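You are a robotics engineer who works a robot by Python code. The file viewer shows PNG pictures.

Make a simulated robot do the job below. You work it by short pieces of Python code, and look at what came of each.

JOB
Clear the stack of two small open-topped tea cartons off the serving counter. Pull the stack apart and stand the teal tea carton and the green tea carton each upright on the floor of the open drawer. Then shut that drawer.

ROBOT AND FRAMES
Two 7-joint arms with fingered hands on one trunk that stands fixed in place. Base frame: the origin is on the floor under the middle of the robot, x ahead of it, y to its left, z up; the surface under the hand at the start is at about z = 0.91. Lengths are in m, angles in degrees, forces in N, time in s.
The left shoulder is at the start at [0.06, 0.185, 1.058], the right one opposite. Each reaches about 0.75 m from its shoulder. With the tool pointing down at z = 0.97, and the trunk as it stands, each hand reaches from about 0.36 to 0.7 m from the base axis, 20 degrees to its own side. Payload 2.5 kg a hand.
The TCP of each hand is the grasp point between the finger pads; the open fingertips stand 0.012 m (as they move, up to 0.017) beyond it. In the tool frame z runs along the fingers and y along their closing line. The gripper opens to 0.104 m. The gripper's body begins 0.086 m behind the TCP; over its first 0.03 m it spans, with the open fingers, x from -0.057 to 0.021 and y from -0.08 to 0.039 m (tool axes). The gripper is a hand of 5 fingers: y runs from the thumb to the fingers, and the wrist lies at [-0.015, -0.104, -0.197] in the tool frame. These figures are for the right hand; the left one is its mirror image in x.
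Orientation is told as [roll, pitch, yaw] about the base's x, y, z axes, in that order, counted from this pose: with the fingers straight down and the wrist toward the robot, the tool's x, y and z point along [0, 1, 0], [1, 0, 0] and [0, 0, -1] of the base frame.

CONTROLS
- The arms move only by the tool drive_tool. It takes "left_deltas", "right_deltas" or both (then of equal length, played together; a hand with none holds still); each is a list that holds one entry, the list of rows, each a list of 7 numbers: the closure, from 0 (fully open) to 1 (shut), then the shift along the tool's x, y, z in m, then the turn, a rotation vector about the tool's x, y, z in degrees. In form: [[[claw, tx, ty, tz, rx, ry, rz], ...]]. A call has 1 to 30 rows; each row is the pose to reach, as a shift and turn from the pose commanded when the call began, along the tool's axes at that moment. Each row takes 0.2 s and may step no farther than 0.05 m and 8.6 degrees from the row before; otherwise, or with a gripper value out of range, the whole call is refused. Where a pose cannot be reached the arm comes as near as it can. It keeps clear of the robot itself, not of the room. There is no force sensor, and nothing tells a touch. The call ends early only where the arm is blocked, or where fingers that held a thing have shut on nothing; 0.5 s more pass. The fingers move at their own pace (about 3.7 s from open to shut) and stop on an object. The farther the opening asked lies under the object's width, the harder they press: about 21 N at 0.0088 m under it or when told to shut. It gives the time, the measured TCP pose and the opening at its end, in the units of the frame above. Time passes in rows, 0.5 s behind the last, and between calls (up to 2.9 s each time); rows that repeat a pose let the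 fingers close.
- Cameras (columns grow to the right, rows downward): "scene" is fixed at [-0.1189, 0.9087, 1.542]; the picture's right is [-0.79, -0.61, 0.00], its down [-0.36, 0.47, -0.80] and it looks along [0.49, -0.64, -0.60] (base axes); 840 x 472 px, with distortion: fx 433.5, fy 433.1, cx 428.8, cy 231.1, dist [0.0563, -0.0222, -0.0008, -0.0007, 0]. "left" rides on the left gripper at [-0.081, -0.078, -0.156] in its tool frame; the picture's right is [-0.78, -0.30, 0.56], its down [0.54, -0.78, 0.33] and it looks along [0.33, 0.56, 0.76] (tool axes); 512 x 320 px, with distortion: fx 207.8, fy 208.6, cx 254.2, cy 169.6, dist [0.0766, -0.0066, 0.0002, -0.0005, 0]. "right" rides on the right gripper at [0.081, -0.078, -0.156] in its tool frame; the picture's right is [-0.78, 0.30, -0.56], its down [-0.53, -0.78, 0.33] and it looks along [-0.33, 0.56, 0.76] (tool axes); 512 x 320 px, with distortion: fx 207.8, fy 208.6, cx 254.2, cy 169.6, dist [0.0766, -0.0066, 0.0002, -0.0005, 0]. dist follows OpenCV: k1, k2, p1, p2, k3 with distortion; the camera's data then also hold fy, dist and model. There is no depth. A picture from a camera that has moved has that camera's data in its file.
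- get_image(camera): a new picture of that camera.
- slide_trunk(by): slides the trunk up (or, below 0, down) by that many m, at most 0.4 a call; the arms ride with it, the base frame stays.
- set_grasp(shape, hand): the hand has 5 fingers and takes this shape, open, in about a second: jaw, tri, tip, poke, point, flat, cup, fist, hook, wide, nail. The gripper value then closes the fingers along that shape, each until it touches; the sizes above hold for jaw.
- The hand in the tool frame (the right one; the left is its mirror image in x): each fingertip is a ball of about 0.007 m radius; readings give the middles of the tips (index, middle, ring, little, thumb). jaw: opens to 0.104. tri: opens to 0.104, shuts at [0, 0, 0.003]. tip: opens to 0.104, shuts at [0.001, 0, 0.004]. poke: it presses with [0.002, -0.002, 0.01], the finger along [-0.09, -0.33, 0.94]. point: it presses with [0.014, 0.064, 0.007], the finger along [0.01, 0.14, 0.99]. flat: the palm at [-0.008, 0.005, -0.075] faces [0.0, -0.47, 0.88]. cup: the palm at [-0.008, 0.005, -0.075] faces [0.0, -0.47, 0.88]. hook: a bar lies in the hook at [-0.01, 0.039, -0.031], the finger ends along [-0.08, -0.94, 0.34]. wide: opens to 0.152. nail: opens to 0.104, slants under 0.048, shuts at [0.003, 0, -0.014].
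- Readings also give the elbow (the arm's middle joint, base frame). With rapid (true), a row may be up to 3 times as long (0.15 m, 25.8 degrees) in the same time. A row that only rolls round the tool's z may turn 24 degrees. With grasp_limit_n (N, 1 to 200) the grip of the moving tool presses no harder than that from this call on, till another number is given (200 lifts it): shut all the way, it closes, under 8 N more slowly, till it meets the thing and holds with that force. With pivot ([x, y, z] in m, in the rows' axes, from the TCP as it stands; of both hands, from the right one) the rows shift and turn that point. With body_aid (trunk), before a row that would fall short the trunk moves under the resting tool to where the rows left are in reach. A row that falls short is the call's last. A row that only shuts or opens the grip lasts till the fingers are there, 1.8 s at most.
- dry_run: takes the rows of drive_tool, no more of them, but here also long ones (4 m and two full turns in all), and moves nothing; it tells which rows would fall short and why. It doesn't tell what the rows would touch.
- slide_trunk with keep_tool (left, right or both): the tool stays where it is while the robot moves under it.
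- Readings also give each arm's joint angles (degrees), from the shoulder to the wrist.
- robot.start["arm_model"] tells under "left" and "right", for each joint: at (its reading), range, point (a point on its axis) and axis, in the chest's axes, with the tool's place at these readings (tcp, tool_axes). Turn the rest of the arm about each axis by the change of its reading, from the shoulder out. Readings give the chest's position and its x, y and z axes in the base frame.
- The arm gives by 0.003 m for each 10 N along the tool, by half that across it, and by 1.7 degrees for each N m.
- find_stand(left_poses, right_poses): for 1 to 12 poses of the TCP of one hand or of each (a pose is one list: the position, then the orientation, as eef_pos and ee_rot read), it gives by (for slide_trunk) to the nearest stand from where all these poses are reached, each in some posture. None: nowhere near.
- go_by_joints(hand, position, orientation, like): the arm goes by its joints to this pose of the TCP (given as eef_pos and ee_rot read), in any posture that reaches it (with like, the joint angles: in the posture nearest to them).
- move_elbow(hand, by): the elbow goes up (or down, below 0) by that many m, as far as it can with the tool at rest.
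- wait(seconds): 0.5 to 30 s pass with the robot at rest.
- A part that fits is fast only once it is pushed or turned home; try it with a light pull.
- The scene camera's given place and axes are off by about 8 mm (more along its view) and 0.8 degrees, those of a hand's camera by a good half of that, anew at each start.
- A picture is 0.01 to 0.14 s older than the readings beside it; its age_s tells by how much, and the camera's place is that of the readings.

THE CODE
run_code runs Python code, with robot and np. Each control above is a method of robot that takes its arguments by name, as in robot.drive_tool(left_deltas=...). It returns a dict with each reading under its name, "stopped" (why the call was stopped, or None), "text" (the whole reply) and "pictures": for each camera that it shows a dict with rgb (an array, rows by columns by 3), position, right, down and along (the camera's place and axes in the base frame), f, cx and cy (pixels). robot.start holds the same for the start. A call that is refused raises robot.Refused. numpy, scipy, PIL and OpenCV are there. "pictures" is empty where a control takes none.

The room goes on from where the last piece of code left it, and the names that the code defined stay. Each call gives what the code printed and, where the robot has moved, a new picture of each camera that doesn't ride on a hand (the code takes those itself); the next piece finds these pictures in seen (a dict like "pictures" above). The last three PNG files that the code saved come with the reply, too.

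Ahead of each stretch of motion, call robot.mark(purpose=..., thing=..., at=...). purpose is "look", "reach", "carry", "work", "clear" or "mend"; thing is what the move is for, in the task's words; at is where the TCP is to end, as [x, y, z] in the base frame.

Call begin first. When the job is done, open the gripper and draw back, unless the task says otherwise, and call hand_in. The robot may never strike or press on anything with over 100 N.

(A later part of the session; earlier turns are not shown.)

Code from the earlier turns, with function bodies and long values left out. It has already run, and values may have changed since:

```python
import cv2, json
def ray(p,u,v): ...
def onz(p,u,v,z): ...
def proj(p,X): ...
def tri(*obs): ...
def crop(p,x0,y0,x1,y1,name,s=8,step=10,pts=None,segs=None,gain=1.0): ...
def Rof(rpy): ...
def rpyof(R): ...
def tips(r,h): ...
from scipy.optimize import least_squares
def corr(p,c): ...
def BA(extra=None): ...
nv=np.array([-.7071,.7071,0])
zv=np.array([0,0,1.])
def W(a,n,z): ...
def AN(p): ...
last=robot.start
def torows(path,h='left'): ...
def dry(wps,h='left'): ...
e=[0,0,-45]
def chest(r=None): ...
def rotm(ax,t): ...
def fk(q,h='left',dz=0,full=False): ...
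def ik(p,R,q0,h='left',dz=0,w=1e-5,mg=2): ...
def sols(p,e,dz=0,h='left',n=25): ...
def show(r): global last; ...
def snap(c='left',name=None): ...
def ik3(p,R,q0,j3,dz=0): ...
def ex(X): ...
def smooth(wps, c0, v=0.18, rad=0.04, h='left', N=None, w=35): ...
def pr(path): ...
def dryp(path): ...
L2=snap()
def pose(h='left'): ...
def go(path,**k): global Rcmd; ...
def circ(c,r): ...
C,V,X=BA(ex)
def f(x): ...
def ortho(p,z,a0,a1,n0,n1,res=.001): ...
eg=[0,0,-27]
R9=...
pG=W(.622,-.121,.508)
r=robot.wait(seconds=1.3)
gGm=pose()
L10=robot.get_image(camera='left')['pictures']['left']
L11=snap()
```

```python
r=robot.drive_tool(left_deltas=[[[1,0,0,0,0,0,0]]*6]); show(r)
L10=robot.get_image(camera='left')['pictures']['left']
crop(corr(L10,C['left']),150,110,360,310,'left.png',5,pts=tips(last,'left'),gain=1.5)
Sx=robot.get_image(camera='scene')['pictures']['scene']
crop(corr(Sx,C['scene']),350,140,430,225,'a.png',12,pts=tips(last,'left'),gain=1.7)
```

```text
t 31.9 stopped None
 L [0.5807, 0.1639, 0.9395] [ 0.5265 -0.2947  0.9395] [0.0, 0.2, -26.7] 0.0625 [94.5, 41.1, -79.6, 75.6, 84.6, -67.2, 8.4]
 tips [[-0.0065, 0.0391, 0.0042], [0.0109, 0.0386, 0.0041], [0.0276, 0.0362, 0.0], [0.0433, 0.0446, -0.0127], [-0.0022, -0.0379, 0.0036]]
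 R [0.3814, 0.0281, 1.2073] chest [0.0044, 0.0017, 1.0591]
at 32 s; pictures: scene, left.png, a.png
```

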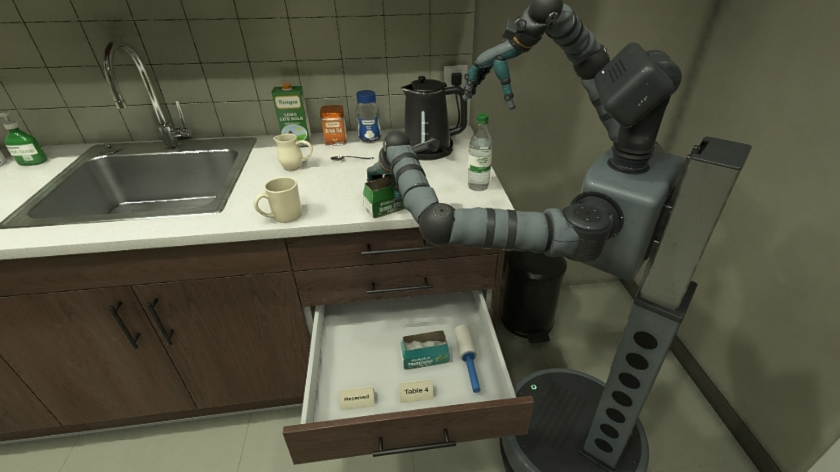

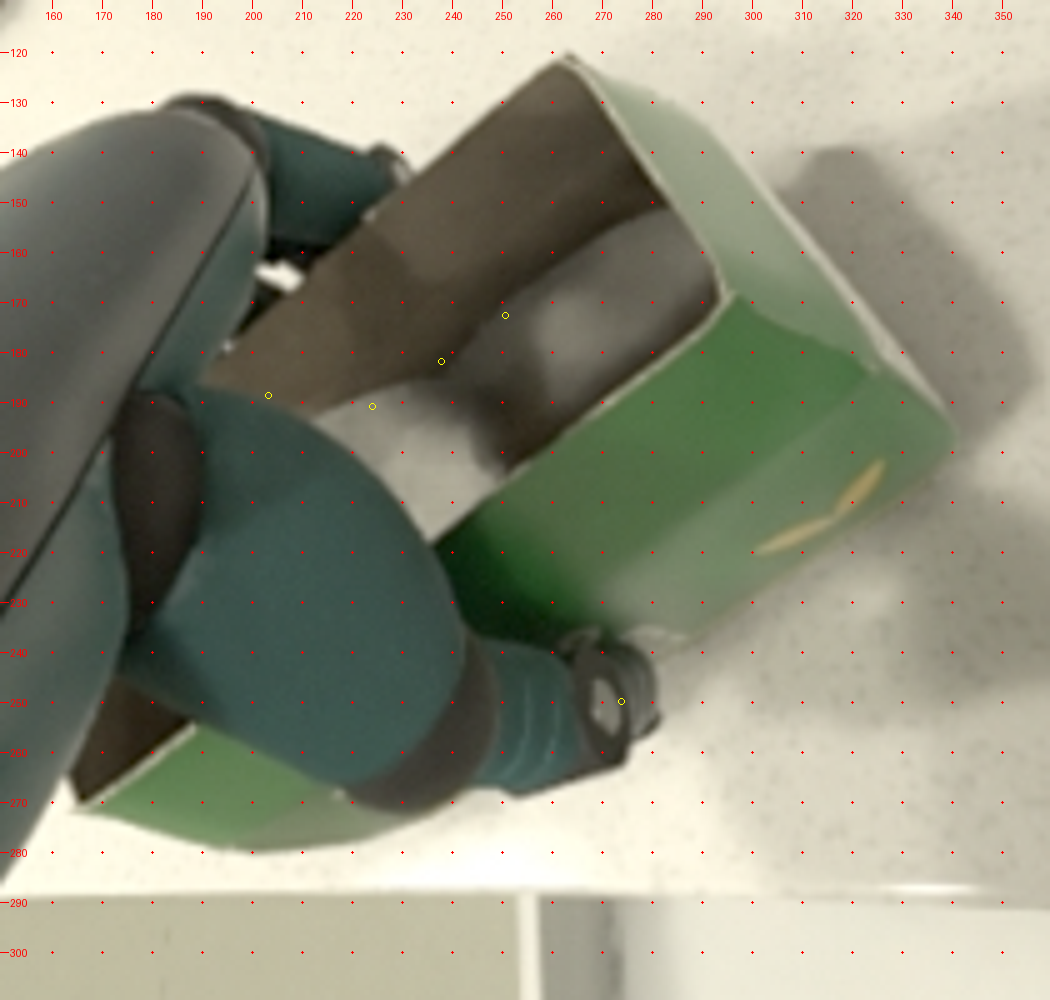

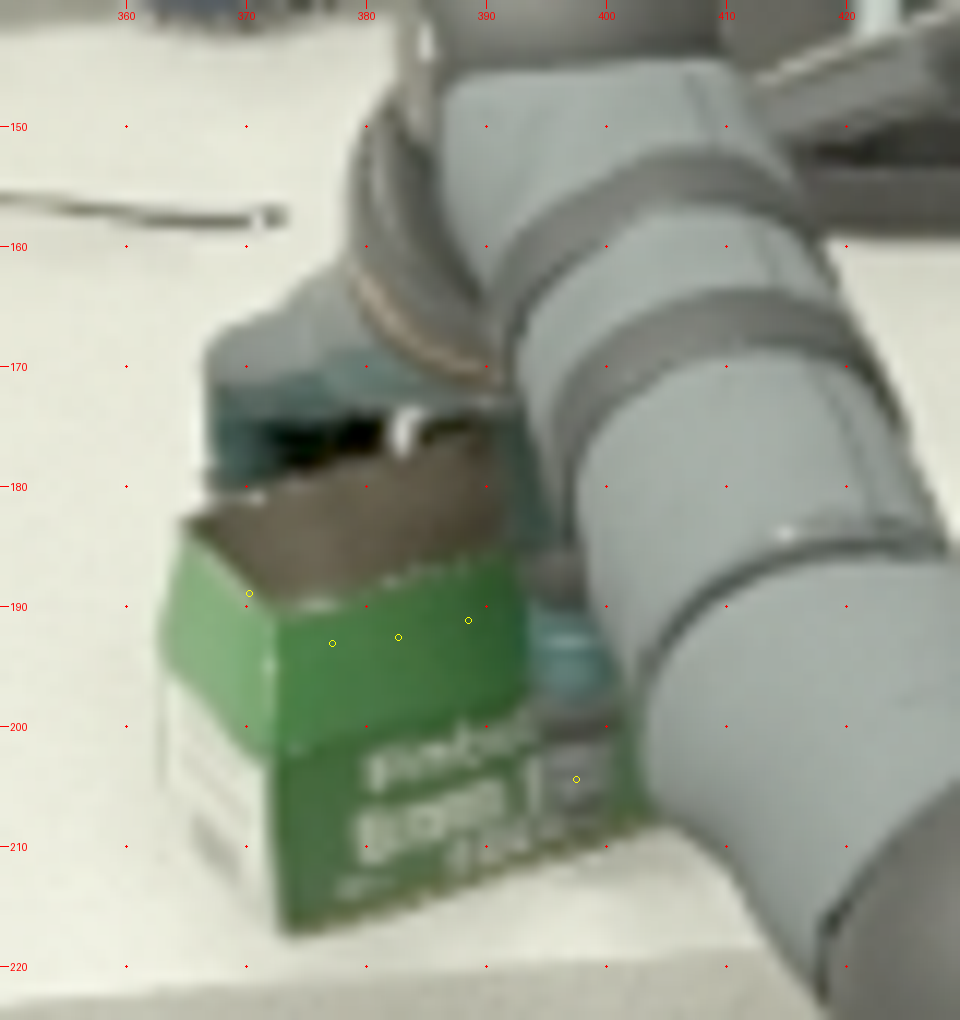

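```python
gGm=pose()
robot.mark(purpose='carry',thing='green tea carton',at=[float(x) for x in pG])
go(smooth([(1,gGm[0]+.02*zv,eg,.012),(1,gGm[0]+.03*zv+.008*nv,eg)],1,v=.08,N=6))
L11=snap()
crop(corr(L11,C['left']),150,110,360,310,'left.png',5,pts=tips(last,'left'),gain=1.5)
Sx=robot.get_image(camera='scene')['pictures']['scene']
crop(corr(Sx,C['scene']),350,140,430,225,'a.png',12,pts=tips(last,'left'),gain=1.7)
```

```text
t 33.4 stopped None
 L [0.5759, 0.1688, 0.9708] [ 0.5266 -0.2879  0.9708] [0.0, 0.1, -26.7] 0.062 [97.6, 41.2, -77.8, 74.9, 86.1, -71.4, 7.8]
 tips [[-0.0065, 0.0391, 0.0042], [0.0109, 0.0386, 0.0041], [0.0268, 0.0358, 0.001], [0.0435, 0.0406, -0.0118], [-0.0022, -0.0379, 0.0036]]
 R [0.3815, 0.028, 1.2073] chest [0.0044, 0.0017, 1.0591]
at 33 s; pictures: scene, left.png, a.png
```

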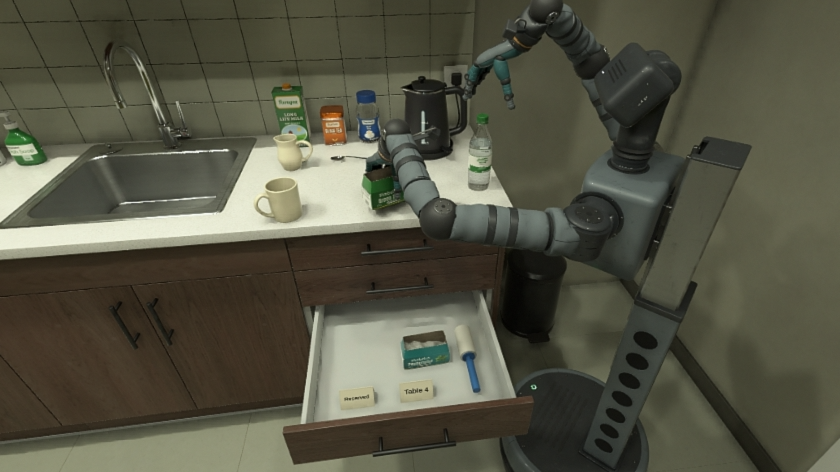

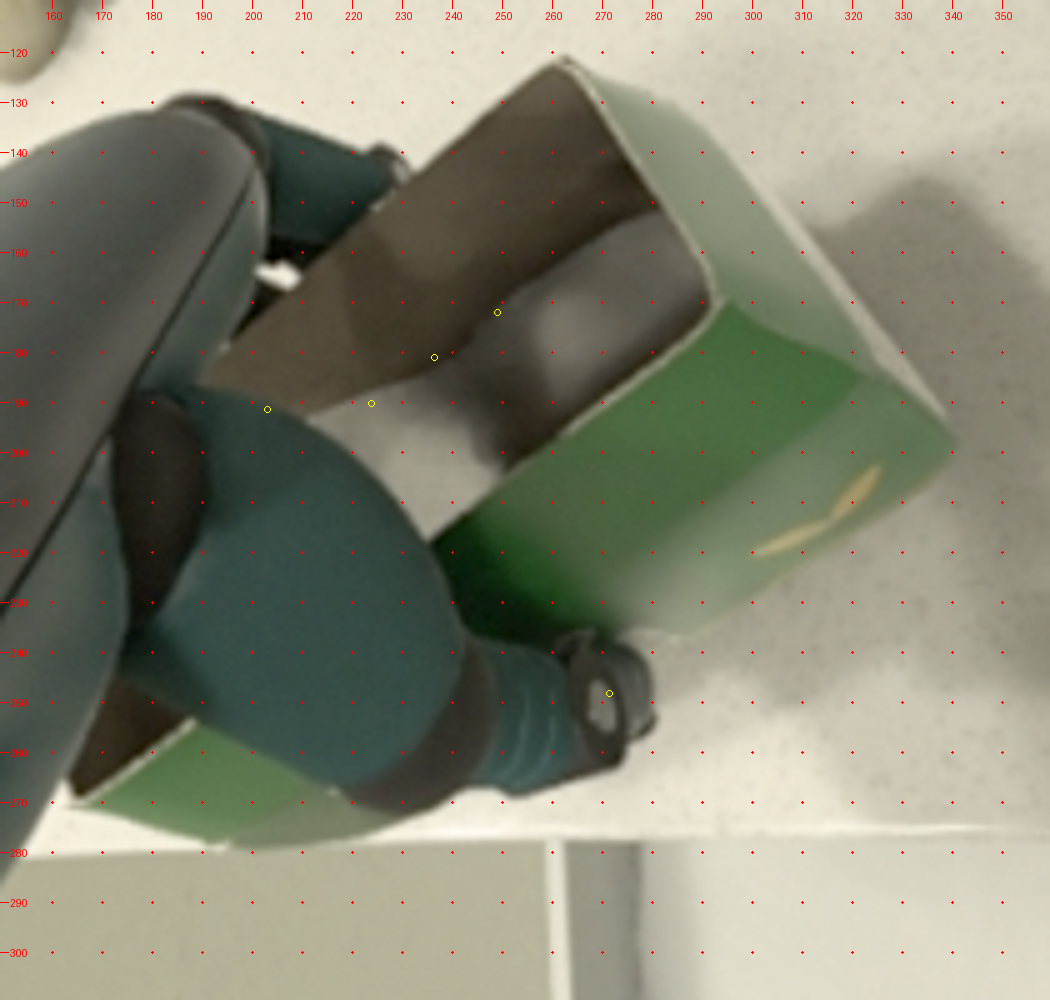

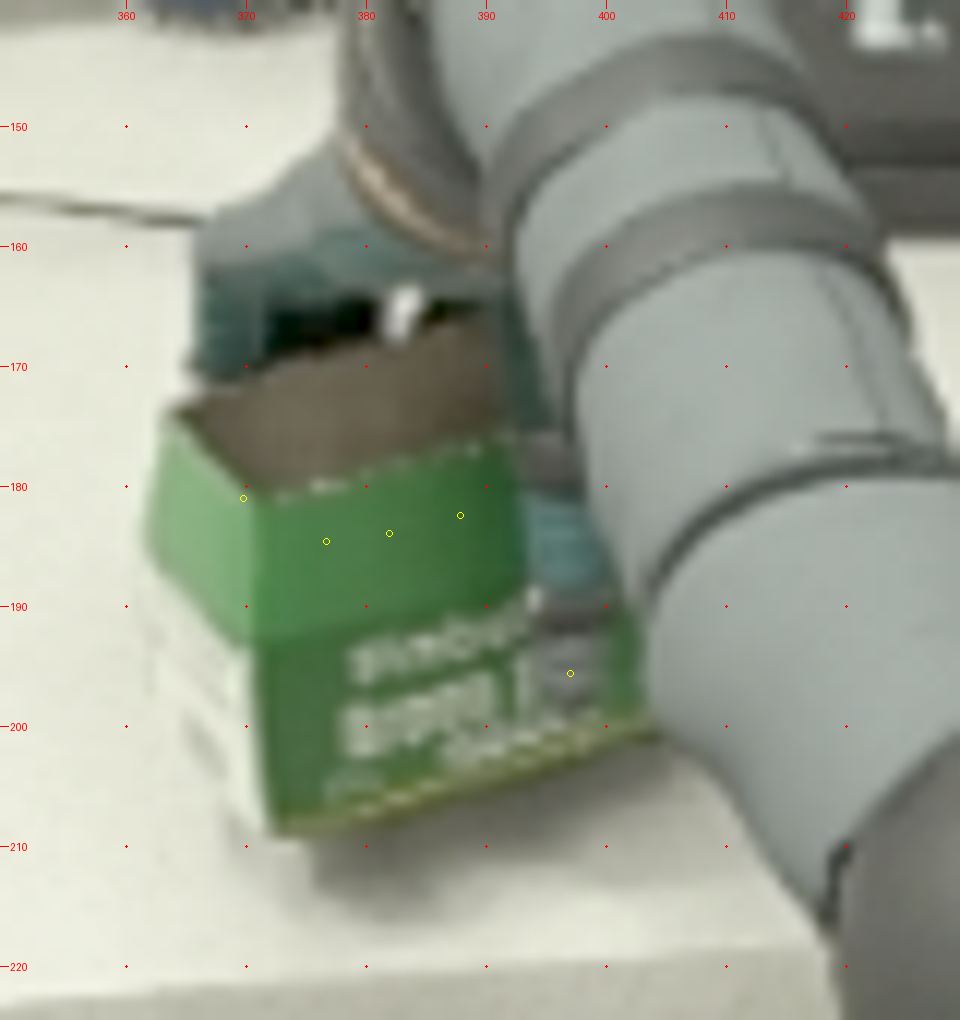

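```python
V['L2']=corr(L2,C['left'])
bs=[(V['S'],(467.7,180)),(V['S'],(488.7,180)),(V['S'],(468.3,150)),(V['S'],(491.5,150)),(V['L2'],(423,50)),(V['L1'],(338,15)),(V['L1'],(385.5,15)),(V['R'],(235,204.3)),(V['R'],(240,234.5)),(V['R'],(252,198.3))]
def f(x):
    r=[]
    for p,uv in bs:
        o,q=ray(p,*uv);m=np.cross(zv,q);m/=np.linalg.norm(m);r.append(abs((np.r_[x[:2],1]-o)@m)-x[2])
    return r
o=least_squares(f,[.455,-.07,.03]);print(o.x,o.fun)
for t in tips(last,'right'): print(t,np.linalg.norm(t[:2]-o.x[:2])-o.x[2]-.008)
R9c=corr(R9,C['right'])
for uv in [(53,188.5),(79.5,184),(93,222),(67,231)]: print('teal rim',AN(onz(R9c,*uv,.556)))
ep=[0,0,-49]
pG=W(.618,-.121,.506)
print(ik(pG,Rof(ep),np.array([58,43,-69,28,120,-57,-82.]),dz=-.16))
path=smooth([(1,W(.575,-.112,.972),[0,0,-37],.06),(1,W(.615,-.112,.72),ep)],1,v=.16)
pr(path);dryp(path)
```

```text
[ 0.4527 -0.0706  0.0311] [-0.0012 -0.0002  0.0013  0.0007 -0.0004  0.001   0.0003  0.0004 -0.0007
 -0.001 ]
[0.4398 0.0342 1.2041] 0.06651201845834637
[0.4395 0.0173 1.203 ] 0.04980438585815581
[0.4404 0.0001 1.2075] 0.0326941698043861
[ 0.4383 -0.0143  1.226 ] 0.019020517459481436
[0.3226 0.0281 1.2058] 0.1242424880568582
teal rim [ 0.5215 -0.0908  0.556 ]
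teal rim [ 0.5218 -0.1452  0.556 ]
teal rim [ 0.4001 -0.1544  0.556 ]
teal rim [ 0.395  -0.0992  0.556 ]
(array([ 58.0619,  44.0571, -69.3293,  31.2924, 119.8059, -58.3545,
       -82.1814]), np.float64(4.3507791038872755e-07))
   1.0 [ 0.5289 -0.2793  0.9709] [  0.    0.  -27.5]
   1.0 [ 0.5347 -0.2584  0.971 ] [  0.    0.  -28.7]
   1.0 [ 0.5431 -0.2277  0.9712] [  0.    0.  -30.4]
   1.0 [ 0.5516 -0.197   0.9714] [  0.    0.  -32.2]
   1.0 [ 0.5601 -0.1663  0.9715] [  0.    0.  -33.9]
   1.0 [ 0.5693 -0.1369  0.9647] [  0.    0.  -35.9]
   1.0 [ 0.5783 -0.117   0.9424] [  0.    0.  -38.1]
   1.0 [ 0.5845 -0.112   0.9118] [  0.    0.  -39.9]
   1.0 [ 0.5895 -0.112   0.8804] [  0.    0.  -41.4]
   1.0 [ 0.5945 -0.112   0.8489] [  0.    0.  -42.9]
   1.0 [ 0.5995 -0.112   0.8175] [  0.    0.  -44.4]
   1.0 [ 0.6045 -0.112   0.786 ] [  0.    0.  -45.9]
   1.0 [ 0.609  -0.112   0.7577] [  0.    0.  -47.2]
   1.0 [ 0.6122 -0.112   0.7373] [  0.    0.  -48.2]
   1.0 [ 0.6142 -0.112   0.7247] [  0.    0.  -48.8]
   1.0 [ 0.615 -0.112  0.72 ] [  0.   0. -49.]
every row is in reach
left fingertips at the last pose, as now bent (base frame): [[0.534, 0.322, 0.715], [0.546, 0.334, 0.715], [0.557, 0.346, 0.718], [0.573, 0.354, 0.731], [0.486, 0.383, 0.717]]
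at 33 s; pictures: scene
```

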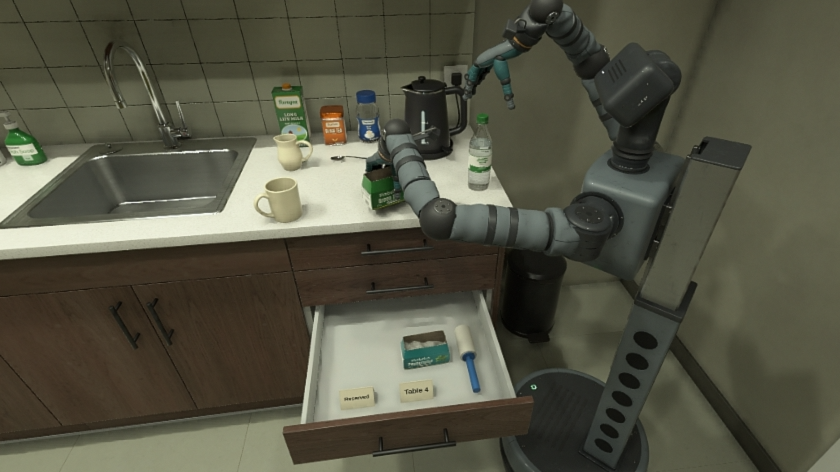

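```python
robot.mark(purpose='carry',thing='green tea carton',at=[float(x) for x in pG])
path=smooth([(1,W(.575,-.112,.972),[0,0,-37],.06),(1,W(.619,-.114,.72),ep)],1,v=.16)
r=go(path)
if r['stopped'] is None and np.linalg.norm(np.array(r['left_eef_pos'])-path[-1][1])<.007 and r['left_gripper_width']>.055:
    show(robot.slide_trunk(by=-.16))
L12=snap();R12=snap('right')
```

```text
t 37.3 stopped None
 L [0.5174, 0.3577, 0.7192] [ 0.6188 -0.1129  0.7192] [0.2, 0.1, -48.9] 0.0615 [62.7, 55.0, -73.1, 49.5, 117.6, -58.0, -70.4]
 tips [[-0.0065, 0.0391, 0.0042], [0.0108, 0.0385, 0.003], [0.0268, 0.0358, 0.001], [0.0431, 0.0422, -0.012], [-0.0022, -0.0379, 0.0036]]
 R [0.3814, 0.028, 1.2074] chest [0.0045, 0.0028, 1.0573]
t 39.8 stopped None
 L [0.5167, 0.3579, 0.5591] [ 0.6184 -0.1123  0.5591] [0.2, 0.1, -48.9] 0.0626 [64.1, 55.1, -76.0, 49.3, 119.5, -57.4, -70.9]
 tips [[-0.0043, 0.0392, 0.004], [0.0108, 0.0385, 0.003], [0.0267, 0.0362, -0.0002], [0.0425, 0.0423, -0.0126], [-0.0022, -0.0379, 0.0036]]
 R [0.3814, 0.0278, 1.0484] chest [0.0034, 0.0023, 0.8978]
at 40 s; pictures: scene, left.png, right.png
```

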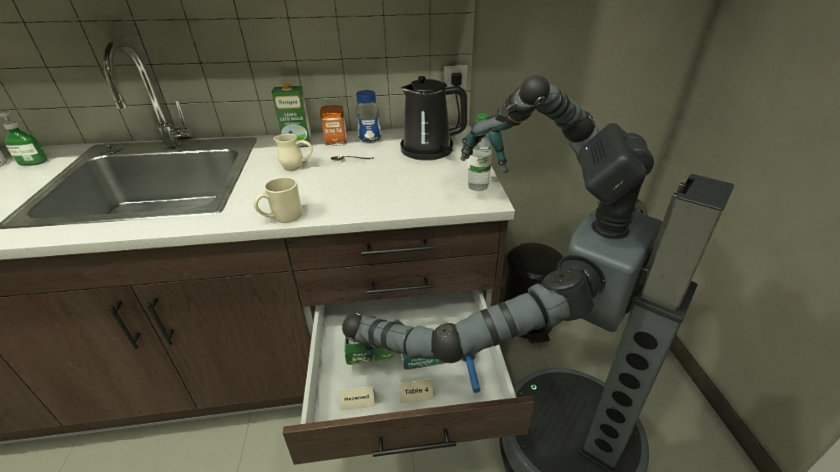

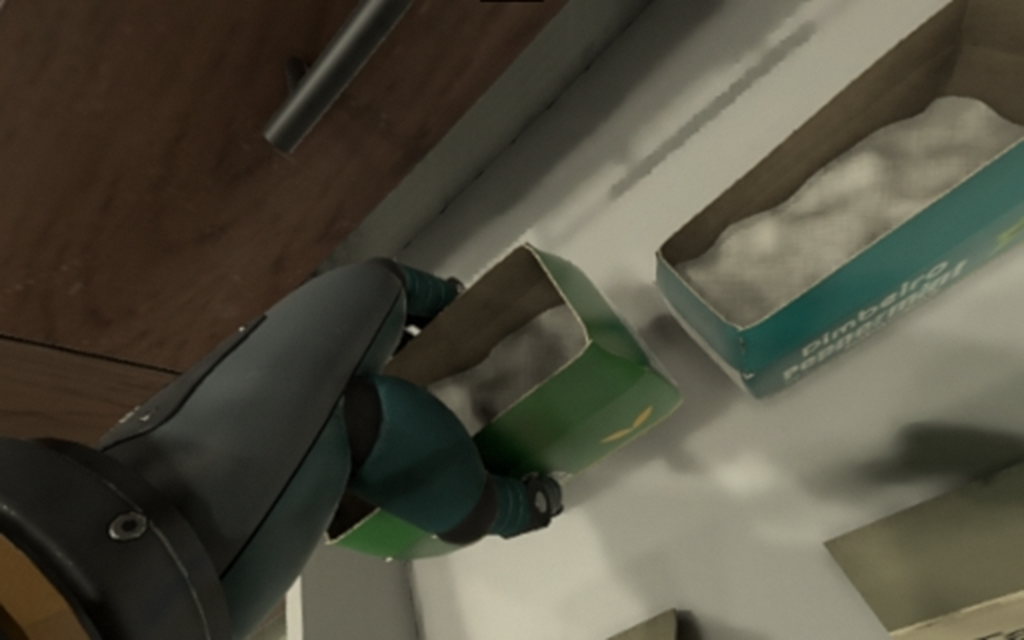

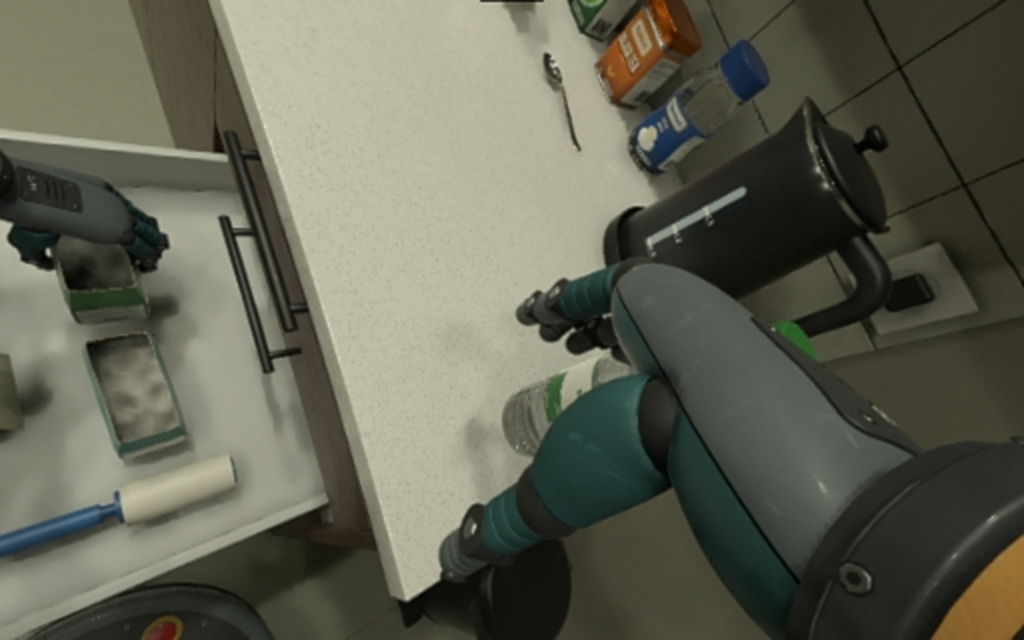

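```python
pG=W(.619,-.120,.507)
path=smooth([(1,W(.619,-.120,.525),ep,.01),(1,pG,ep)],1,v=.06,N=8)
t=robot.dry_run(left_deltas=[torows(path)])['text'];print(t)
if t.startswith('every row'):
    robot.mark(purpose='carry',thing='green tea carton',at=[float(x) for x in pG])
    go(path);L13=snap()
    ga=cv2.cvtColor(L12['rgb'],cv2.COLOR_RGB2GRAY);gb=cv2.cvtColor(L13['rgb'],cv2.COLOR_RGB2GRAY)
    pts=np.float32([[263,123],[294,171],[166,269],[315,214],[270,250]])[:,None]
    print((cv2.calcOpticalFlowPyrLK(ga,gb,pts,None,winSize=(13,13),maxLevel=0)[0]-pts)[:,0])
    crop(L12,150,110,360,310,'a.png',5,gain=1.5);crop(L13,150,110,360,310,'b.png',5,gain=1.5)
```

```text
every row is in reach
left fingertips at the last pose, as now bent (base frame): [[0.545, 0.32, 0.502], [0.557, 0.331, 0.503], [0.567, 0.343, 0.507], [0.584, 0.348, 0.52], [0.497, 0.38, 0.504]]
t 41.6 stopped None
 L [0.5234, 0.3526, 0.506] [ 0.6194 -0.1208  0.506 ] [0.1, 0.1, -48.9] 0.0619 [59.0, 45.6, -72.6, 34.0, 121.6, -57.0, -80.9]
 tips [[-0.0043, 0.0392, 0.004], [0.0108, 0.0385, 0.003], [0.0267, 0.0362, -0.0002], [0.0433, 0.0437, -0.0135], [-0.0032, -0.038, 0.0029]]
 R [0.3817, 0.0265, 1.0466] chest [0.0036, 0.0022, 0.8978]
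[[-0.0553 -0.7645]
 [ 0.8411 -1.6654]
 [ 0.5563  0.9099]
 [ 0.8164 -1.094 ]
 [ 0.7963  0.1904]]
at 42 s; pictures: scene, left.png, a.png, b.png
```

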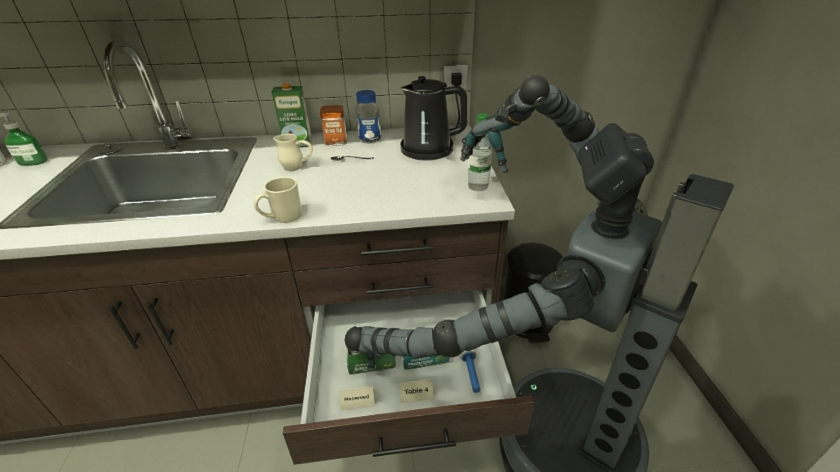

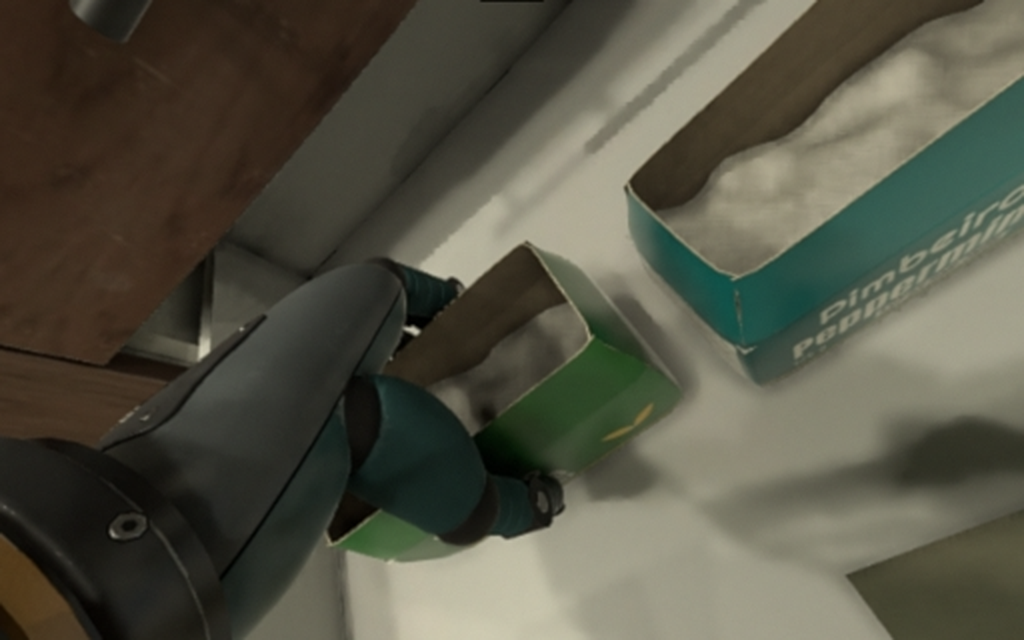

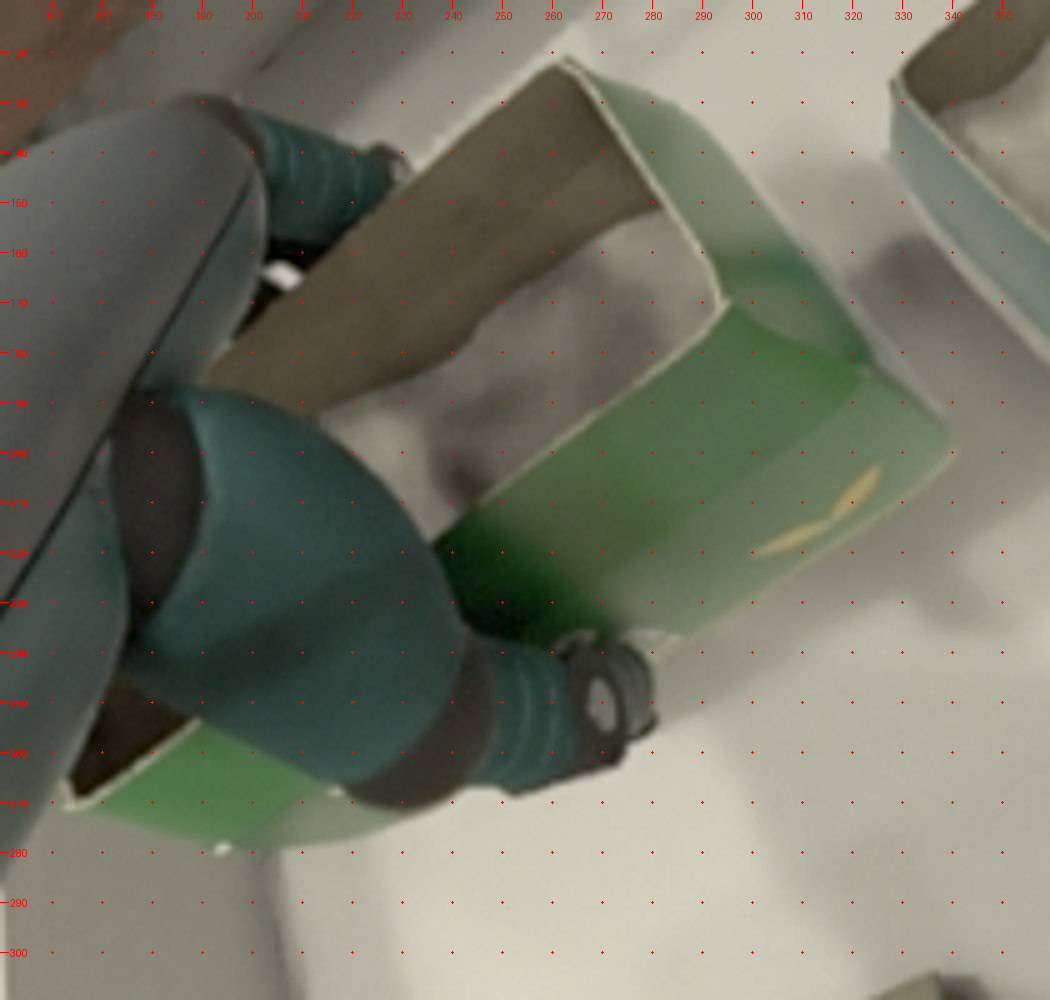

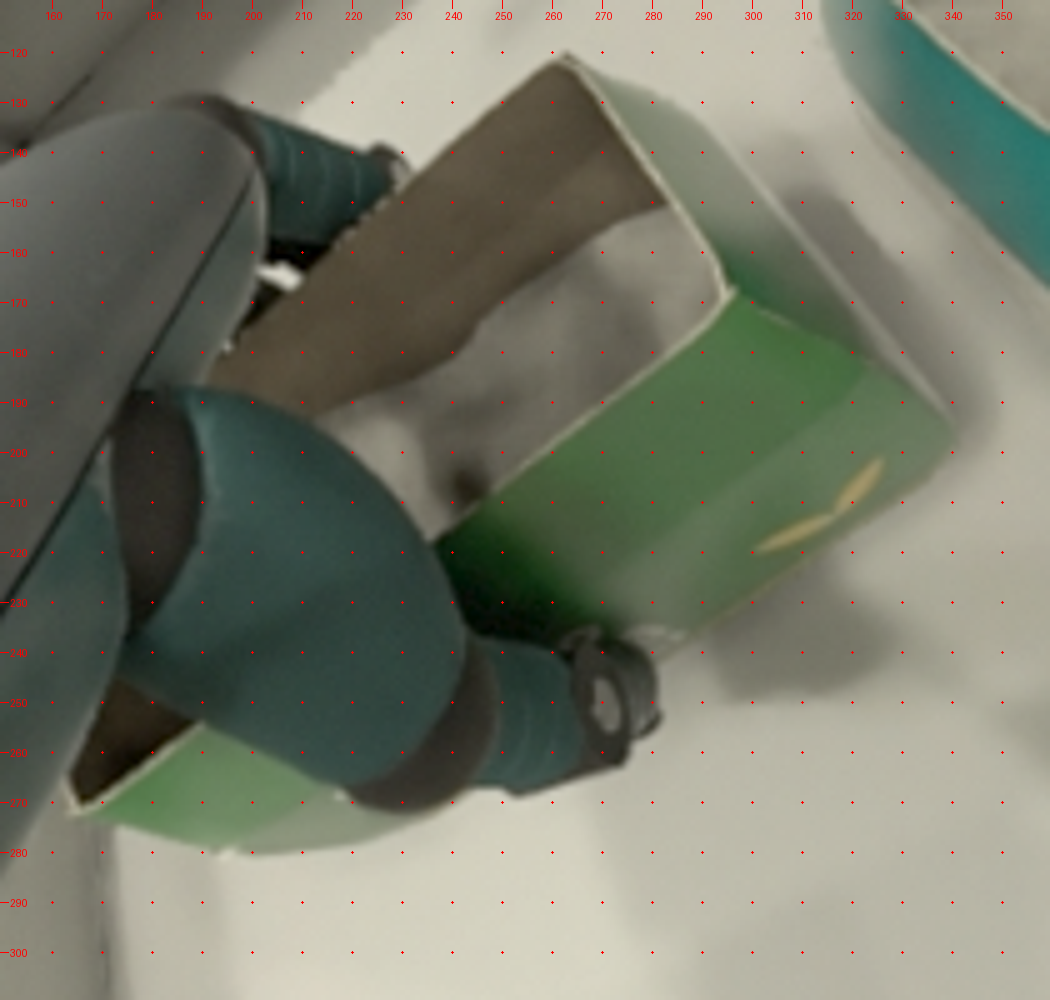

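```python
p,_=pose()
robot.mark(purpose='clear',thing='green tea carton',at=[float(x) for x in p+.1*zv])
r=robot.drive_tool(left_deltas=[[[.08,0,0,0,0,0,0]]]);show(r)
if r['left_gripper_width']>.082:
    p,_=pose()
    go([(.08,p+d*zv,Rof(ep)) for d in [.005,.02,.045,.075,.1]])
L14=snap();R14=snap('right')
```

```text
t 43.0 stopped None
 L [0.5238, 0.3532, 0.5058] [ 0.6201 -0.1206  0.5058] [0.2, 0.1, -48.9] 0.0921 [59.0, 45.2, -72.5, 33.3, 121.7, -57.1, -81.2]
 tips [[-0.0056, 0.0557, 0.0044], [0.0118, 0.0551, 0.0034], [0.027, 0.0553, 0.0], [0.0427, 0.0551, -0.0179], [0.0006, -0.0559, 0.0025]]
 R [0.3816, 0.0266, 1.0464] chest [0.0035, 0.0022, 0.8978]
t 44.5 stopped None
 L [0.5225, 0.354, 0.606] [ 0.6198 -0.1191  0.606 ] [0.1, 0.2, -48.8] 0.0925 [69.7, 57.6, -75.7, 54.3, 115.8, -61.2, -64.0]
 tips [[-0.0056, 0.0557, 0.0044], [0.0118, 0.0551, 0.0034], [0.0282, 0.0558, -0.0004], [0.0427, 0.0551, -0.0179], [0.0006, -0.0559, 0.0025]]
 R [0.3816, 0.0266, 1.0464] chest [0.0037, 0.0021, 0.8987]
at 44 s; pictures: scene, left.png, right.png
```

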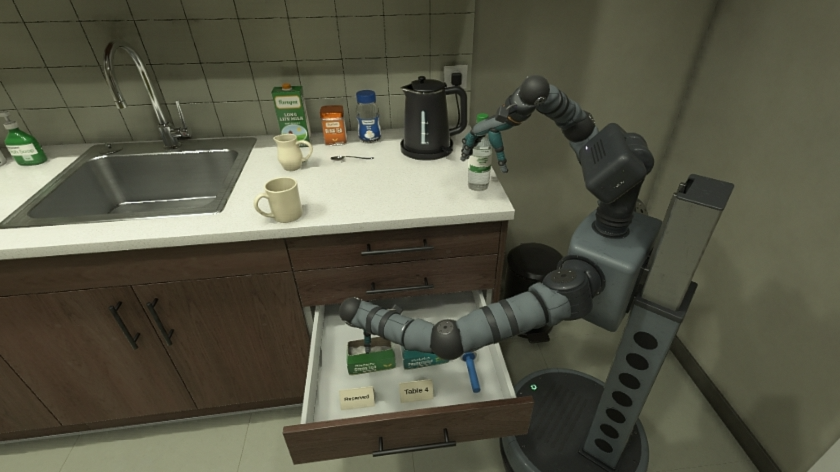

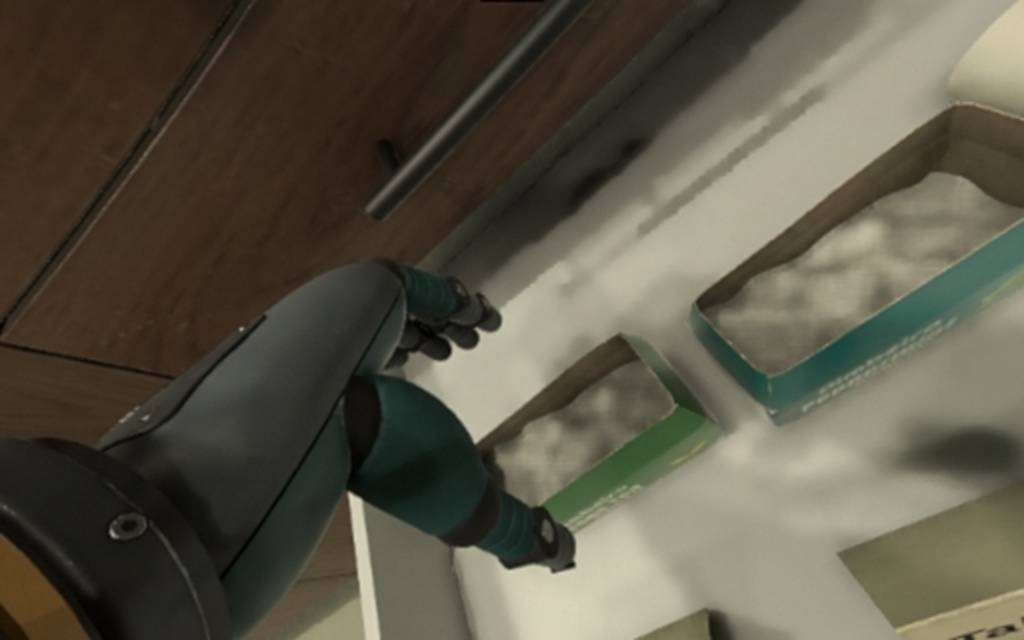

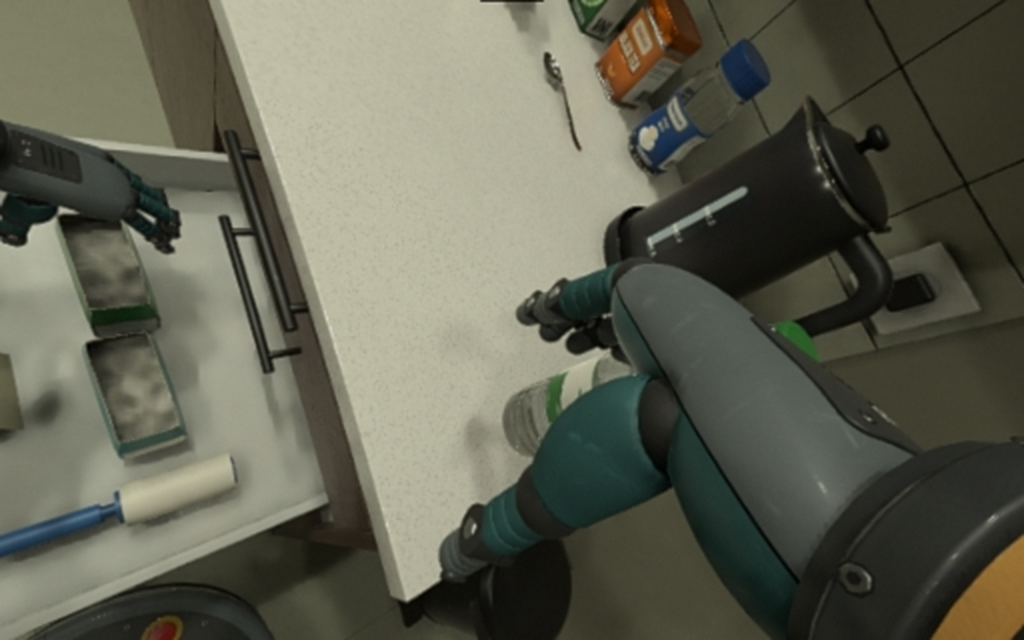

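```python
L14c=corr(L14,C['left']);L13c=corr(L13,C['left'])
print('teal rim',AN(tri((L14c,347.5,151),(L13c,313,93),(corr(L12,C['left']),329,126))[0]))
def onn(p,u,v,n):
    o,d=ray(p,u,v);return o+d*(n-o@nv)/(d@nv)
for n in [-.268,-.274]: print('upper front lower edge',AN(onn(L13c,208,1,n)),AN(onn(L13c,54,182,n)),AN(onn(V['S'],400,297,n)),AN(onn(V['L1'],380,161,n)))
def approach(a,yaw,pit): return smooth([(.7,W(.57,-.04,.65),[0,pit*.25,-45],.05),(1,W(a+.01,.165,.65),[0,pit*.9,yaw],.05),(1,W(a,.158,.551),[0,pit,yaw])],.3,v=.14)
for a,yaw,pit in [(.46,-45,-45),(.46,-35,-50),(.49,-35,-45)]:
    path=approach(a,yaw,pit)
    print(a,yaw,pit,len(path))
    dryp(path+[(1,W(a,0,.55),Rof([0,-55,yaw])),(1,W(a,-.13,.55),Rof([0,-58,yaw])),(1,W(a,-.275,.55),Rof([0,-58,yaw]))])
```

```text
teal rim [ 0.5247 -0.1378  0.5559]
upper front lower edge [ 0.5428 -0.268   0.5892] [ 0.8154 -0.268   0.5875] [ 0.5219 -0.268   0.5898] [ 0.3364 -0.268   0.5864]
upper front lower edge [ 0.5428 -0.274   0.5873] [ 0.8225 -0.274   0.5856] [ 0.5217 -0.274   0.584 ] [ 0.3342 -0.274   0.5706]
0.46 -45 -45 18
left hand would fall short: row 19, 20, 21 (row 19: joint 2, 3 at its end (1 is at the shoulder); short by 0.033 m and 2.0 degrees; another posture of the arm reaches the last pose; with body_aid the robot looks for a place from which the rows are in reach)
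left fingertips at the last pose, as now bent (base frame): [[0.54, 0.102, 0.595], [0.552, 0.114, 0.595], [0.562, 0.128, 0.598], [0.561, 0.15, 0.606], [0.501, 0.149, 0.502]]
0.46 -35 -50 18
left hand would fall short: row 19, 20, 21 (row 19: joint 2, 3 at its end (1 is at the shoulder); short by 0.061 m and 2.0 degrees; another posture of the arm reaches the last pose; with body_aid the robot looks for a place from which the rows are in reach)
left fingertips at the last pose, as now bent (base frame): [[0.544, 0.106, 0.595], [0.554, 0.12, 0.595], [0.561, 0.135, 0.598], [0.557, 0.157, 0.606], [0.498, 0.146, 0.502]]
0.49 -35 -45 18
left hand would fall short: row 19, 20, 21 (row 19: joint 2, 3 at its end (1 is at the shoulder); short by 0.039 m and 2.0 degrees; another posture of the arm reaches the last pose; with body_aid the robot looks for a place from which the rows are in reach)
left fingertips at the last pose, as now bent (base frame): [[0.565, 0.127, 0.595], [0.575, 0.141, 0.595], [0.583, 0.157, 0.598], [0.578, 0.178, 0.606], [0.519, 0.167, 0.502]]
at 44 s; pictures: scene
```

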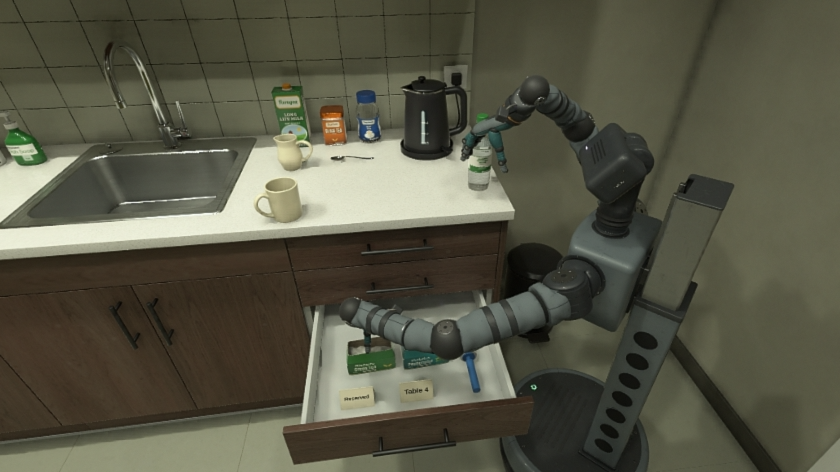

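```python
def approach(a,yaw,pit,zh=.635,k=.25): return smooth([(.7,W(.57,-.04,zh),[0,pit*k,-45],.05),(1,W(a+.01,.165,zh),[0,pit*.9,yaw],.05),(1,W(a,.158,.551),[0,pit,yaw])],.3,v=.14)
for a,yaw,pit in [(.46,-45,-45),(.5,-45,-35),(.52,-45,-25),(.46,-60,-35),(.46,-70,-35),(.54,-20,-40),(.58,-15,-35),(.42,-45,-45)]:
    path=approach(a,yaw,pit)
    push=[(1,W(a,.158-.433*s,.55),Rof([0,pit+(-58-pit)*min(1,s*1.3),yaw])) for s in np.linspace(.1,1,10)]
    print(a,yaw,pit,len(path),robot.dry_run(left_deltas=[torows(path+push)])['text'].split('\n')[0][:170])
sols(W(.47,.165,.635),[0,-40,-45],n=30)
```

```text
0.46 -45 -45 18 left hand would fall short: row 22, 23, 24, 25, 26, 27, 28 (row 22: joint 2, 3 at its end (1 is at the shoulder); short by 0.043 m and 2.0 degrees; another posture of the
0.5 -45 -35 17 left hand would fall short: row 21, 22, 23, 24, 25, 26, 27 (row 21: joint 1, 2, 3 at its end (1 is at the shoulder); short by 0.013 m and 1.0 degrees; another posture of 
0.52 -45 -25 17 left hand would fall short: row 21, 22, 23, 24, 25, 26, 27 (row 21: joint 1, 3 at its end (1 is at the shoulder); short by 0.029 m and 3.0 degrees; another posture of the
0.46 -60 -35 18 left hand would fall short: row 22, 23, 24, 25, 26, 27, 28 (row 22: joint 1, 3 at its end (1 is at the shoulder); short by 0.041 m and 3.0 degrees; another posture of the
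0.46 -70 -35 18 left hand would fall short: row 16, 17, 18, 19, 20, 21, 22, 23, 24, 25, 26, 27, 28 (row 16: joint 3, 6 at its end (1 is at the shoulder); short by 0.018 m and 1.0 degrees
0.54 -20 -40 17 left hand would fall short: row 20, 21, 22, 23, 24, 25, 26, 27 (row 20: joint 2, 3 at its end (1 is at the shoulder); short by 0.011 m and 1.0 degrees; another posture of
0.58 -15 -35 17 left hand would fall short: row 21, 22, 23, 24, 25, 26, 27 (row 21: joint 2, 3 at its end (1 is at the shoulder); short by 0.044 m and 3.0 degrees; another posture of the
0.42 -45 -45 18 left hand would fall short: row 21, 22, 23, 24, 25, 26, 27, 28 (row 21: joint 2, 3 at its end (1 is at the shoulder); short by 0.022 m and 1.0 degrees; another posture of
   [ -46.  103.  -55.   68. -124. -105. -161.] elbow [0.1  0.45 0.92]
   [ -44.  103.  -56.   68. -125. -104. -161.] elbow [0.1  0.45 0.92]
   [ -42.  103.  -57.   68. -125. -104. -161.] elbow [0.1  0.45 0.92]
   [-39. 102. -59.  68.  54. 103.  20.] elbow [0.09 0.45 0.92]
   [-36.  43.  61.  68. -53. 103.  85.] elbow [-0.04  0.38  0.74]
   [ -22.   38.   70.   68.  112. -113.  -89.] elbow [-0.01  0.37  0.71]
   [ -22.   38.   70.   68.  112. -113.  -89.] elbow [-0.01  0.37  0.71]
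   [ -22.   38.   70.   68.  112. -113.  -89.] elbow [-0.01  0.37  0.71]
   [ -11.  100.  -78.   68. -134.  -99. -156.] elbow [0.07 0.45 0.92]
   [  30.  100. -107.   68.   36.   94.   29.] elbow [0.04 0.45 0.92]
   [  56.  103. -124.   68. -153.  -91. -146.] elbow [0.02 0.45 0.91]
   [  66.  105. -129.   68. -157.  -89. -143.] elbow [0.01 0.45 0.91]
   [  75.  107. -133.   68. -162.  -88. -139.] elbow [-0.    0.45  0.9 ]
   [  81.  108. -134.   68.   14.   87.   43.] elbow [-0.01  0.45  0.9 ]
   [ 127.  129. -129.   68.  148.  -92. -106.] elbow [-0.06  0.4   0.79]
   [ 130.  131. -127.   68.  -36.   94.   75.] elbow [-0.06  0.4   0.79]
   [ 143.  137. -120.   68.  128. -102.  -96.] elbow [-0.04  0.38  0.74]
   [153.  79. 113.  68.  50. 101.  22.] elbow [0.08 0.45 0.92]
   [160.  80. 109.  68.  48. 100.  23.] elbow [0.08 0.45 0.92]
   [168.  80. 103.  68.  46.  99.  24.] elbow [0.07 0.45 0.92]
   [168.  80. 103.  68.  46.  99.  24.] elbow [0.07 0.45 0.92]
at 44 s; pictures: scene
```

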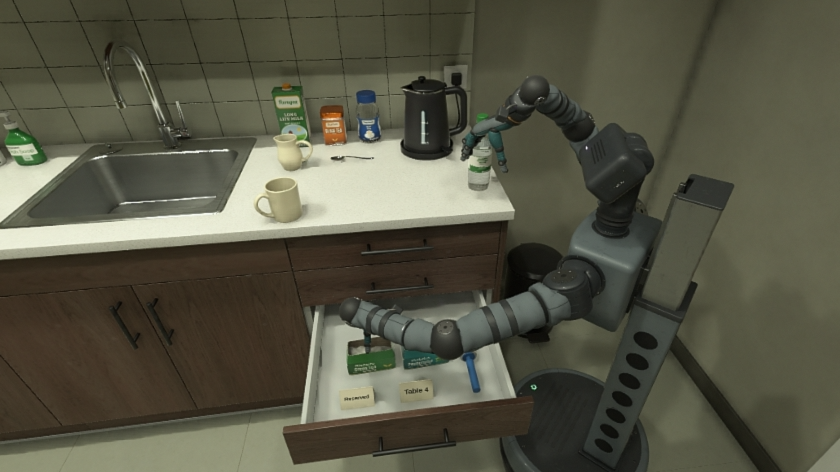

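```python
q0=np.array(last['left_joint angles'])
hp=np.array(last['left_fingertips']+[[-.081,-.078,-.156],[0,-.068,-.03]])
for a,n,z in [(.48,.17,.64),(.48,.17,.67),(.5,.1,.66)]:
  for pit in [-25,-40]:
    for j3 in [10,30,50]:
      q1,er=ik3(W(a,n,z),Rof([0,pit,-45]),np.array([-40,55,j3,68,130,-95,-100.]),j3)
      if er>1e-3 or abs(q1[2]-j3)>12: continue
      F=[fk(q0+(q1-q0)*s) for s in np.linspace(0,1,11)]
      pp=np.array([AN(f[0]) for f in F]);lo=np.array([(f[0]+hp@f[1].T)[:,2].min()-.008 for f in F])
      print((a,n,z,pit),q1.round(0),'len',np.linalg.norm(np.diff(pp,axis=0),axis=1).sum().round(2));print('   a',pp[:,0].round(2));print('   n',pp[:,1].round(2));print('   lo',lo.round(3))
```

```text
(0.48, 0.17, 0.64, -40) [ -54.   54.   50.   64.  151.  -93. -108.] len 0.42
   a [0.62 0.58 0.55 0.52 0.5  0.49 0.49 0.48 0.48 0.48 0.48]
   n [-0.12 -0.12 -0.12 -0.1  -0.08 -0.05 -0.01  0.03  0.08  0.13  0.17]
   lo [0.596 0.567 0.544 0.528 0.517 0.512 0.513 0.52  0.536 0.56  0.594]
(0.5, 0.1, 0.66, -40) [-45.  52.  50.  78. 143. -83. -95.] len 0.36
   a [0.62 0.58 0.55 0.53 0.51 0.5  0.5  0.5  0.5  0.5  0.5 ]
   n [-0.12 -0.13 -0.14 -0.13 -0.12 -0.09 -0.06 -0.03  0.02  0.06  0.1 ]
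   lo [0.596 0.575 0.558 0.548 0.543 0.542 0.546 0.553 0.567 0.587 0.614]
at 44 s; pictures: none, as the robot has not moved
```

```python
sh=np.array([.06,.186,.898])
def wr(path):
    w=np.array([p+R@[.015,-.104,-.197]-sh for c,p,R in path]);return np.linalg.norm(w,axis=1).round(2)
def approach(am,ah,a,yaw,pm,pit,zh=.635): return smooth([(.7,W(am,-.03,zh+.01),[0,pm,-45],.05),(1,W(ah,.165,zh),[0,pit,yaw],.04),(1,W(a,.158,.551),[0,pit,yaw])],.3,v=.14)
def pushp(a,yaw,pit,pe=-58): return [(1,W(a,.158-.433*s,.55),Rof([0,pit+(pe-pit)*min(1,s*1.3),yaw+(-45-yaw)*s])) for s in np.linspace(.1,1,10)]
for prm in [(.61,.52,.47,-45,-25,-45),(.61,.53,.48,-45,-30,-45),(.61,.50,.45,-45,-30,-52),(.62,.55,.50,-30,-30,-50),(.62,.57,.53,-25,-30,-48),(.62,.58,.55,-15,-30,-50),(.61,.49,.43,-45,-35,-56)]:
    path=approach(*prm);push=pushp(prm[2],prm[3],prm[5])
    print(prm,len(path),robot.dry_run(left_deltas=[torows(path+push)])['text'].split('\n')[0][:170]);print(wr(path+push))
```

```text
(0.61, 0.52, 0.47, -45, -25, -45) 18 every row is in reach
[0.49 0.48 0.47 0.47 0.47 0.47 0.47 0.47 0.47 0.48 0.48 0.49 0.5  0.5
 0.5  0.5  0.5  0.51 0.49 0.47 0.46 0.45 0.45 0.45 0.45 0.46 0.47 0.48]
(0.61, 0.53, 0.48, -45, -30, -45) 18 every row is in reach
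[0.49 0.48 0.47 0.47 0.47 0.47 0.47 0.47 0.48 0.48 0.49 0.5  0.51 0.51
 0.51 0.51 0.51 0.51 0.49 0.48 0.47 0.46 0.46 0.45 0.46 0.46 0.47 0.48]
(0.61, 0.5, 0.45, -45, -30, -52) 19 every row is in reach
[0.49 0.48 0.47 0.47 0.47 0.47 0.47 0.47 0.47 0.47 0.48 0.49 0.49 0.5
 0.5  0.51 0.51 0.51 0.51 0.49 0.47 0.46 0.45 0.44 0.44 0.44 0.44 0.45
 0.46]
(0.62, 0.55, 0.5, -30, -30, -50) 18 every row is in reach
[0.49 0.48 0.48 0.48 0.48 0.48 0.47 0.47 0.47 0.47 0.48 0.48 0.49 0.49
 0.5  0.5  0.5  0.5  0.49 0.47 0.46 0.46 0.45 0.46 0.46 0.47 0.48 0.5 ]
(0.62, 0.57, 0.53, -25, -30, -48) 18 every row is in reach
[0.49 0.48 0.48 0.48 0.48 0.48 0.47 0.47 0.47 0.47 0.47 0.48 0.49 0.49
 0.49 0.5  0.5  0.5  0.49 0.48 0.47 0.47 0.47 0.47 0.48 0.49 0.5  0.52]
(0.62, 0.58, 0.55, -15, -30, -50) 17 left hand would fall short: row 27 (row 27: the arm is stretched; short by 0.006 m and 0.0 degrees; the last pose is in reach with the trunk moved by -0.1 m; with body_ai
[0.49 0.48 0.48 0.48 0.48 0.47 0.47 0.46 0.46 0.46 0.46 0.46 0.47 0.48
 0.48 0.49 0.49 0.48 0.47 0.47 0.47 0.47 0.47 0.49 0.5  0.51 0.53]
(0.61, 0.49, 0.43, -45, -35, -56) 20 every row is in reach
[0.49 0.48 0.48 0.47 0.48 0.48 0.48 0.48 0.47 0.48 0.48 0.48 0.49 0.5
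 0.5  0.51 0.51 0.51 0.51 0.51 0.49 0.47 0.45 0.44 0.43 0.43 0.43 0.43
 0.44 0.45]
at 44 s; pictures: scene
```

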